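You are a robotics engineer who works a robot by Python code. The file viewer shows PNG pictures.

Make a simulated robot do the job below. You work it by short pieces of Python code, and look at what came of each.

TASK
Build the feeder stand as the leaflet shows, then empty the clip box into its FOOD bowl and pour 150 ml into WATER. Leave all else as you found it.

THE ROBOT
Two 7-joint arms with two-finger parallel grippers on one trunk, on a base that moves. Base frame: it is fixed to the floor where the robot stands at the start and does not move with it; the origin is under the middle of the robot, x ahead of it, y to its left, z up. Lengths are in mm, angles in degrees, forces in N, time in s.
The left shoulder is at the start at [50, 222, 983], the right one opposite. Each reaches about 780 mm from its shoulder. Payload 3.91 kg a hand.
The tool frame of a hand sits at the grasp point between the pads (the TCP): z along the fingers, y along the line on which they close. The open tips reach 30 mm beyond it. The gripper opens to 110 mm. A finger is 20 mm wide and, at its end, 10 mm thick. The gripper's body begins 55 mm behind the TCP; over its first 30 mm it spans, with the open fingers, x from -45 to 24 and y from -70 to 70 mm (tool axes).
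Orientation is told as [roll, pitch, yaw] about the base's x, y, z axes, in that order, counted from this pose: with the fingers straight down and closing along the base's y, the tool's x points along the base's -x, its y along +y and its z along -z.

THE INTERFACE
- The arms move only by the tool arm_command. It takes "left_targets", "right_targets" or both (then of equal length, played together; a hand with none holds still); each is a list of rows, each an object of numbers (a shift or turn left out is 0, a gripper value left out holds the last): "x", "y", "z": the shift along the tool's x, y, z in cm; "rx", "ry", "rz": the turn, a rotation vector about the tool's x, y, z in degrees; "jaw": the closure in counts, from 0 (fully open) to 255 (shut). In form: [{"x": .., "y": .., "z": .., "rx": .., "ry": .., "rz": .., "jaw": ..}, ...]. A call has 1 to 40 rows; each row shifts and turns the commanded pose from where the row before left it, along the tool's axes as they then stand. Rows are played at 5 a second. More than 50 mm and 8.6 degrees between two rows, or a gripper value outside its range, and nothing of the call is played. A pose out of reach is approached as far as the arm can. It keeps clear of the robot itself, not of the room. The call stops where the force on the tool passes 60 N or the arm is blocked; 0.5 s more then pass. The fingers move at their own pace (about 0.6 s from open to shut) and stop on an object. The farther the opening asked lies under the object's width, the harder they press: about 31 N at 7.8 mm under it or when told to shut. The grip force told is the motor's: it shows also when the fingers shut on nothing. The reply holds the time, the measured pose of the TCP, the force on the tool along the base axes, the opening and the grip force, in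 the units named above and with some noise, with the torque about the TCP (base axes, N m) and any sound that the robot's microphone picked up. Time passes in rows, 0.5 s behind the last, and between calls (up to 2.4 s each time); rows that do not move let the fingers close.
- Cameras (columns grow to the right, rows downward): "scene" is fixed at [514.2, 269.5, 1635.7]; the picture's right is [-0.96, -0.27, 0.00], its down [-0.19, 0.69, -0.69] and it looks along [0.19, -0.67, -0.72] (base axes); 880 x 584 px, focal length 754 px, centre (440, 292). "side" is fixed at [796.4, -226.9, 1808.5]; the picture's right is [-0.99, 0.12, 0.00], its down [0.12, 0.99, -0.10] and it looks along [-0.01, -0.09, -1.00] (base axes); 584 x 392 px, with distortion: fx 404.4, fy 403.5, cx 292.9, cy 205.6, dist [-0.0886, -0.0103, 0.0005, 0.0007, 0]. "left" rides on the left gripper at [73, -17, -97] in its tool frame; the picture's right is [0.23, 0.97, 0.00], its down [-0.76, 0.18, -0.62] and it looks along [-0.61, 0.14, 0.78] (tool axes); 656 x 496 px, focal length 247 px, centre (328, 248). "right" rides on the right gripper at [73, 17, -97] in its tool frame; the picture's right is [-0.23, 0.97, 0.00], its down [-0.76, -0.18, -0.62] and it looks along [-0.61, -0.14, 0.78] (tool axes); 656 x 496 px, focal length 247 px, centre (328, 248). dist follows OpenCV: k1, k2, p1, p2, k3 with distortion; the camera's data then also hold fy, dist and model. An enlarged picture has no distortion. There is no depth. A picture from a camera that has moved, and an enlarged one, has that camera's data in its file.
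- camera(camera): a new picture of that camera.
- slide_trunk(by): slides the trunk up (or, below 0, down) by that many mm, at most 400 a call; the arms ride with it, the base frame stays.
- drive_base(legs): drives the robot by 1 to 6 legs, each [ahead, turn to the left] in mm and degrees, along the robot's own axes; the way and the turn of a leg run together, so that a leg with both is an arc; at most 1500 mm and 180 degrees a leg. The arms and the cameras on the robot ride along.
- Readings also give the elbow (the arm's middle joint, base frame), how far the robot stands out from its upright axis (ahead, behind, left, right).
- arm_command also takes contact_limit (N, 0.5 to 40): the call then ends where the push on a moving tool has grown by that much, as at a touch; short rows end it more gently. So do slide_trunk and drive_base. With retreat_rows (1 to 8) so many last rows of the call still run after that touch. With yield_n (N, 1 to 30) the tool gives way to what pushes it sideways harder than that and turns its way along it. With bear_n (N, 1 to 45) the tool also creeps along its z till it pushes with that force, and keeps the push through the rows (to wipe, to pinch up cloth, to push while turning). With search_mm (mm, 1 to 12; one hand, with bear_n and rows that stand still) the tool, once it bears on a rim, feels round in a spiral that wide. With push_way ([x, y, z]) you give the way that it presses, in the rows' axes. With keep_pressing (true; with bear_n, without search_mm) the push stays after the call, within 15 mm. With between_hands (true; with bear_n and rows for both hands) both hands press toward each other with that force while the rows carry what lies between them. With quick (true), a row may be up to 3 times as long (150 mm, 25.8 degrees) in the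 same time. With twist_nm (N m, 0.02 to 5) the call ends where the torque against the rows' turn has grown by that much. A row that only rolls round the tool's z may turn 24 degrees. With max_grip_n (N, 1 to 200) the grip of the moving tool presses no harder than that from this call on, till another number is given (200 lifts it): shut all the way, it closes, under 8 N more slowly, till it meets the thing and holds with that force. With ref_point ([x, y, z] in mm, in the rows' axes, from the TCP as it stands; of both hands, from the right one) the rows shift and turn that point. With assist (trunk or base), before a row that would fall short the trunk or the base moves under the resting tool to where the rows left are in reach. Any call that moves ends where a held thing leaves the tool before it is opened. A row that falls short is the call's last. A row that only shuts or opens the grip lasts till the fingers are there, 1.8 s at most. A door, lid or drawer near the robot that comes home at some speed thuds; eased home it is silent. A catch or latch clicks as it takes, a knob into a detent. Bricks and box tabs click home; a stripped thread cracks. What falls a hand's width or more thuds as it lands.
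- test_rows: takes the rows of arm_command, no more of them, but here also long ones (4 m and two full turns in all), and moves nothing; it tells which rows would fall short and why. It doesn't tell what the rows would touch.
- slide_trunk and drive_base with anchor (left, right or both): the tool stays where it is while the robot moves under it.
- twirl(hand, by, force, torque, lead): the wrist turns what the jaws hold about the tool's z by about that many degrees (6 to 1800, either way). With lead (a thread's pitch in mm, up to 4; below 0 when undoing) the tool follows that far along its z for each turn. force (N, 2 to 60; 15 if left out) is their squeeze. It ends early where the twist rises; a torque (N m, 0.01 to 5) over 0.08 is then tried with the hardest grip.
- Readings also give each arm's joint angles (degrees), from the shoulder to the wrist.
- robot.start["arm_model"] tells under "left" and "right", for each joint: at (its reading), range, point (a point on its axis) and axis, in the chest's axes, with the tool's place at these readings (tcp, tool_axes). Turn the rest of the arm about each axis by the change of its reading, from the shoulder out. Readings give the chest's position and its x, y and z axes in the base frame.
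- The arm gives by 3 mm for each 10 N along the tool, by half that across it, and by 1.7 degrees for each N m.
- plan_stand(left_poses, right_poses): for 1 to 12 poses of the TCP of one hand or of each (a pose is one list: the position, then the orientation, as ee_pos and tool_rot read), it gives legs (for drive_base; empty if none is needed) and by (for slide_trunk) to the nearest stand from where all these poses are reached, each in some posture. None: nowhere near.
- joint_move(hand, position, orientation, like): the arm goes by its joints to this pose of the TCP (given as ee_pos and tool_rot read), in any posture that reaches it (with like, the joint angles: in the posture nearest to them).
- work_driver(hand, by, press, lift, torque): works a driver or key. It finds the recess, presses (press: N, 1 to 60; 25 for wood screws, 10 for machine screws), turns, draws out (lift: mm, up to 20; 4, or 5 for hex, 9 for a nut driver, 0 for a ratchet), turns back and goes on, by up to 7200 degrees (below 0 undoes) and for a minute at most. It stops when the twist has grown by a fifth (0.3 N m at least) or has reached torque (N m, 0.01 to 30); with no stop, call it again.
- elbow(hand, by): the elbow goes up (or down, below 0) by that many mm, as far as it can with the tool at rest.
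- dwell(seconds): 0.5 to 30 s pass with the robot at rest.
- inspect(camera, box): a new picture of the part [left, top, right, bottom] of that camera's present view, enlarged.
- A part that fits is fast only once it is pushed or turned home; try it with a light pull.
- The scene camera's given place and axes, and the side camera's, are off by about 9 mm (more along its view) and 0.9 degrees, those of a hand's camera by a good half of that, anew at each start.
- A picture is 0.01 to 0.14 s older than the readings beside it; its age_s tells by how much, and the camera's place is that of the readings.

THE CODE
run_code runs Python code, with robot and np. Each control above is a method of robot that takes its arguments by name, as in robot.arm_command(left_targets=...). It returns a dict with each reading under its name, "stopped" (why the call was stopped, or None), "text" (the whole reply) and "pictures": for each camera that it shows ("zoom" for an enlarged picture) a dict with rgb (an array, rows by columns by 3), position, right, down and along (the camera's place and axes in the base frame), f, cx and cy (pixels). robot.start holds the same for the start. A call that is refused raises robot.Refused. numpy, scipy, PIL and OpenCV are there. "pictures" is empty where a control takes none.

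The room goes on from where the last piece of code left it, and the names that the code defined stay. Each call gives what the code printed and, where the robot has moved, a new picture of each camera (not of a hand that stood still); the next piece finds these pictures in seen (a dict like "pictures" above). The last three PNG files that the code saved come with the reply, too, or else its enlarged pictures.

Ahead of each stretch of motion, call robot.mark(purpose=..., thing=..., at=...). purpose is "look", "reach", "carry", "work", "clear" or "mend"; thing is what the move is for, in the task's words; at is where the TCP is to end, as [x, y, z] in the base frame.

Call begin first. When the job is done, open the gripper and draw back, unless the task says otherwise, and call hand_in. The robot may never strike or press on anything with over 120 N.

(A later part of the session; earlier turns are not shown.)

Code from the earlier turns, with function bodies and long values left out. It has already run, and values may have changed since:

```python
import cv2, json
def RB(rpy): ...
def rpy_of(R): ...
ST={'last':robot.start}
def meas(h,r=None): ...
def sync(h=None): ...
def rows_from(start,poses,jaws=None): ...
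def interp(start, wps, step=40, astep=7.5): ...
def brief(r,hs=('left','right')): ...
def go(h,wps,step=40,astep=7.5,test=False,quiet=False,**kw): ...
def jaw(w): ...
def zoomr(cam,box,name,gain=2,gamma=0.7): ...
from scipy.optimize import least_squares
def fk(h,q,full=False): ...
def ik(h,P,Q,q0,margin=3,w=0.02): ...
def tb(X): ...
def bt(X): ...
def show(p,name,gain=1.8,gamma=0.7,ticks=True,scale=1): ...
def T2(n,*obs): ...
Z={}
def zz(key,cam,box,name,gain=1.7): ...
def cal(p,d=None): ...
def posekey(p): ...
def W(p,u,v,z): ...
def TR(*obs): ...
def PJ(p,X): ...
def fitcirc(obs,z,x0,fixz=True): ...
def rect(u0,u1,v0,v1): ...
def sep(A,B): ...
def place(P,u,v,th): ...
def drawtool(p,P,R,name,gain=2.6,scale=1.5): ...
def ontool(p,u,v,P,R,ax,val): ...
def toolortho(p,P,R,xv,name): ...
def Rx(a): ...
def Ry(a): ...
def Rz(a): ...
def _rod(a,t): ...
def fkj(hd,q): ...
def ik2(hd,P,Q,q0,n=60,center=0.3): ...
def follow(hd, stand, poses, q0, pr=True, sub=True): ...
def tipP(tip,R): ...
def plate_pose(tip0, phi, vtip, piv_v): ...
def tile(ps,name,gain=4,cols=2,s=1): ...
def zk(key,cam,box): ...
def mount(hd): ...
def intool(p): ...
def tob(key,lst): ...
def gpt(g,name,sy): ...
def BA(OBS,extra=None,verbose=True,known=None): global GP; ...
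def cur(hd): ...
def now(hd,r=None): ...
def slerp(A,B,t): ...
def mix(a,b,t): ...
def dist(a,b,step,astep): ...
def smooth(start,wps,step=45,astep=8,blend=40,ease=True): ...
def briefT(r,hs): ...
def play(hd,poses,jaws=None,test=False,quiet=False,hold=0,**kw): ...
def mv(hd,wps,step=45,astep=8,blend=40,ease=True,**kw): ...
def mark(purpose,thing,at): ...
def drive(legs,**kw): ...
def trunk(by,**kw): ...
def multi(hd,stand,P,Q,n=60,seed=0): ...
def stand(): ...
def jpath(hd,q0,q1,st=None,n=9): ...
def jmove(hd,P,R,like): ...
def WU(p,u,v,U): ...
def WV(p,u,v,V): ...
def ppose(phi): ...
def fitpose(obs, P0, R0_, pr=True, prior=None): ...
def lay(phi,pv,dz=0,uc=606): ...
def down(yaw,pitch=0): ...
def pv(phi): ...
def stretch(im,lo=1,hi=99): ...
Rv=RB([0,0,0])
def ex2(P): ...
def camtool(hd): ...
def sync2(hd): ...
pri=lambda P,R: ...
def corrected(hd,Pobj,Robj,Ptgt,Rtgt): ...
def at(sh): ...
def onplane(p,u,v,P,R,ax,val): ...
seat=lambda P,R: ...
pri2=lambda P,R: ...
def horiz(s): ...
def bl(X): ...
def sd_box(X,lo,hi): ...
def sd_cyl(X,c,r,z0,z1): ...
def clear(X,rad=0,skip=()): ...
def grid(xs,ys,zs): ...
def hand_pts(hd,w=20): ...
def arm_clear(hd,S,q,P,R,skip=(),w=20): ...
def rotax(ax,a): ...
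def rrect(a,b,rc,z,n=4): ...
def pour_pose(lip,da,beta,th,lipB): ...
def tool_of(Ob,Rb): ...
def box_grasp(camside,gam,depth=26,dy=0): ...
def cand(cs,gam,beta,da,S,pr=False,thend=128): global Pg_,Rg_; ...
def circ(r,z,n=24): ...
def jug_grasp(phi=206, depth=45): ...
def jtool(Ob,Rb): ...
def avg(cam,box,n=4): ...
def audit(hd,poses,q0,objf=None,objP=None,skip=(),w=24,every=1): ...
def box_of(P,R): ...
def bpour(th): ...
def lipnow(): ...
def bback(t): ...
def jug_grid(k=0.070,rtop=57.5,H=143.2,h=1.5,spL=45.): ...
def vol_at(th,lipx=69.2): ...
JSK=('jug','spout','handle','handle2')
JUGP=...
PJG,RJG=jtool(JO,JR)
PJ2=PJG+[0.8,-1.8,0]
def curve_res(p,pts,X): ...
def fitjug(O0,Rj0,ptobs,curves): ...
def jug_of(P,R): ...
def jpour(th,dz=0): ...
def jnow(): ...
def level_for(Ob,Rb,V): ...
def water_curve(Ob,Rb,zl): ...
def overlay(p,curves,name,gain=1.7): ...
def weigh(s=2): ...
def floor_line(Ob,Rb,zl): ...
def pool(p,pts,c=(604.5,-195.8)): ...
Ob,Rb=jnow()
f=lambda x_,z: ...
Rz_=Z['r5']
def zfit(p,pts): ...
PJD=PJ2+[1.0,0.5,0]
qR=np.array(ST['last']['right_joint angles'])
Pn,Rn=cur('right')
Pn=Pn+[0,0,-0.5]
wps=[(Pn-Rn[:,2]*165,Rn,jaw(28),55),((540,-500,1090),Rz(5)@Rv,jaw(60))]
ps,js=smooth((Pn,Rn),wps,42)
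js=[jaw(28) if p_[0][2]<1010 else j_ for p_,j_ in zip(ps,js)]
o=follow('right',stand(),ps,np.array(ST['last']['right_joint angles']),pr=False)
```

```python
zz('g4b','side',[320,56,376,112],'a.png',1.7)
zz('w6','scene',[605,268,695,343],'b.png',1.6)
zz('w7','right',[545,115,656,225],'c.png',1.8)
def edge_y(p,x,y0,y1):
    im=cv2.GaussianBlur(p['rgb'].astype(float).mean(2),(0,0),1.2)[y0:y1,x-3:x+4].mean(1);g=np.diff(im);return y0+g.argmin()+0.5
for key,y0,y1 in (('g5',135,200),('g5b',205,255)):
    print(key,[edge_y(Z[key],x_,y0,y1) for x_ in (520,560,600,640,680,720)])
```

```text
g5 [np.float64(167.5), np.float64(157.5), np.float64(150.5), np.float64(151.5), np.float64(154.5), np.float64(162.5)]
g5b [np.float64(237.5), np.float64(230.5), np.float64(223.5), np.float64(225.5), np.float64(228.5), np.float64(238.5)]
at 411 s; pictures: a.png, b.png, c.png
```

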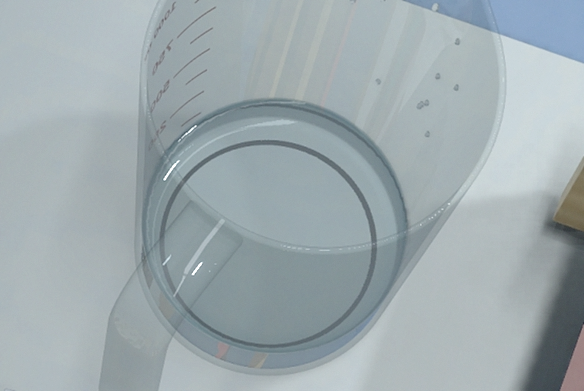

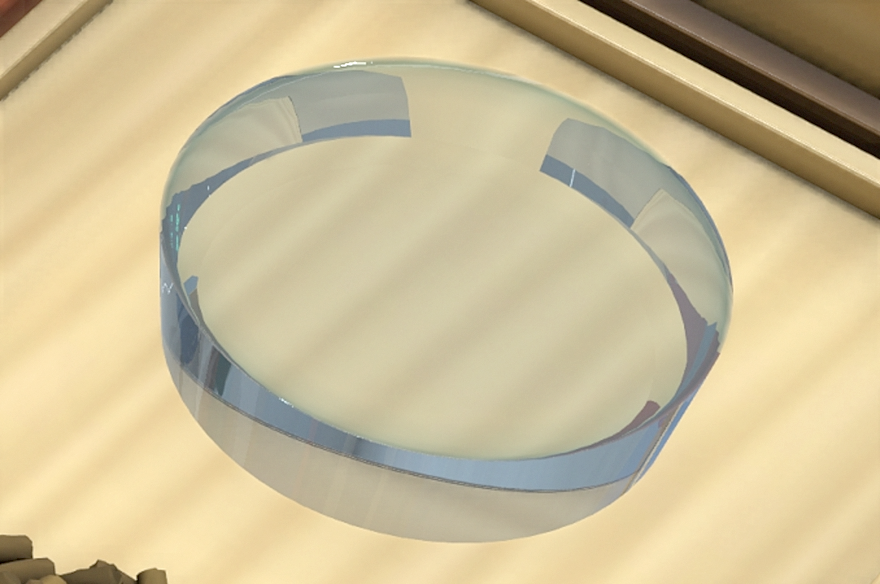

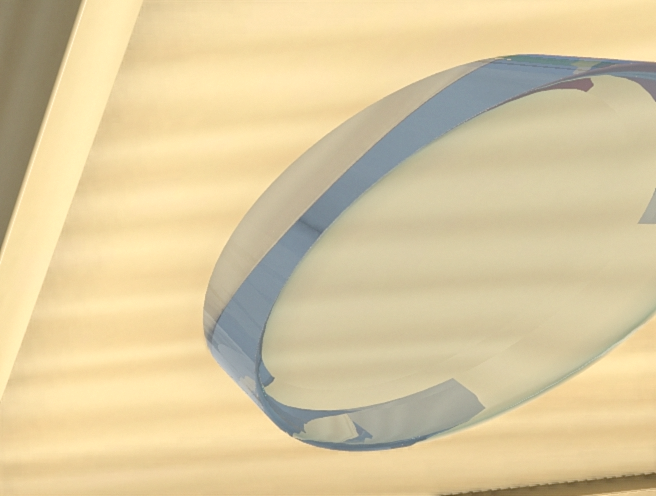

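```python
w5=[(600,223.5),(560,230.5),(520,237.5),(640,225.5),(680,228.5),(720,238.5),(470,262),(428,305),(410,365),(428,432),(480,485),(560,518),(800,279)]
w4b=[(270,101),(220,111),(175,150),(150,200),(146,250),(330,112),(380,152),(405,205)]
x,e=fitcirc([(Z['g5b'],w5),(Z['g4b'],w4b)],826,[826,-260,49],fixz=False);print(x,e)
def Vj(z): H=z-805.1;r0=47.5;r1=r0+0.07*H;return np.pi*H*(r0*r0+r0*r1+r1*r1)/3000
print('jug before',Vj(846.4),'after',Vj(x[3]),'diff',Vj(846.4)-Vj(x[3]))
top=fitcirc([(Z['w6'],[(390,58),(280,75),(200,125),(165,190),(185,290),(230,360),(300,410),(400,446),(510,460),(610,440),(690,392),(732,300),(700,200),(620,125),(520,78)]),(Z['w7'],[(262,345),(290,270),(350,202),(430,143),(520,97),(300,442),(370,450),(480,415),(600,352)])],931,[605,-196,46],fixz=False)
bot=fitcirc([(Z['w6'],[(175,385),(220,450),(300,505),(400,535),(480,542),(570,525),(630,490)]),(Z['w7'],[(205,305),(230,235),(290,165),(370,105),(450,68)])],906,[605,-196,42],fixz=False)
print(top,bot);h=top[0][3]-bot[0][3];print('pool',np.pi*h*(top[0][2]**2+top[0][2]*bot[0][2]+bot[0][2]**2)/3000)
```

```text
[ 825.6 -258.5   49.   828.3] 0.9970131170534415
jug before 310.9221821486938 after 169.75949485652484 diff 141.16268729216898
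(array([ 604.8, -196. ,   45.9,  932.2]), np.float64(1.5607896346547676)) (array([ 604.7, -195.5,   42.7,  908.6]), np.float64(0.5260321940941566))
pool 145.8180586638044
at 411 s; pictures: none, as the robot has not moved
```

Request:
hand_in()

```text
Handed in.
```

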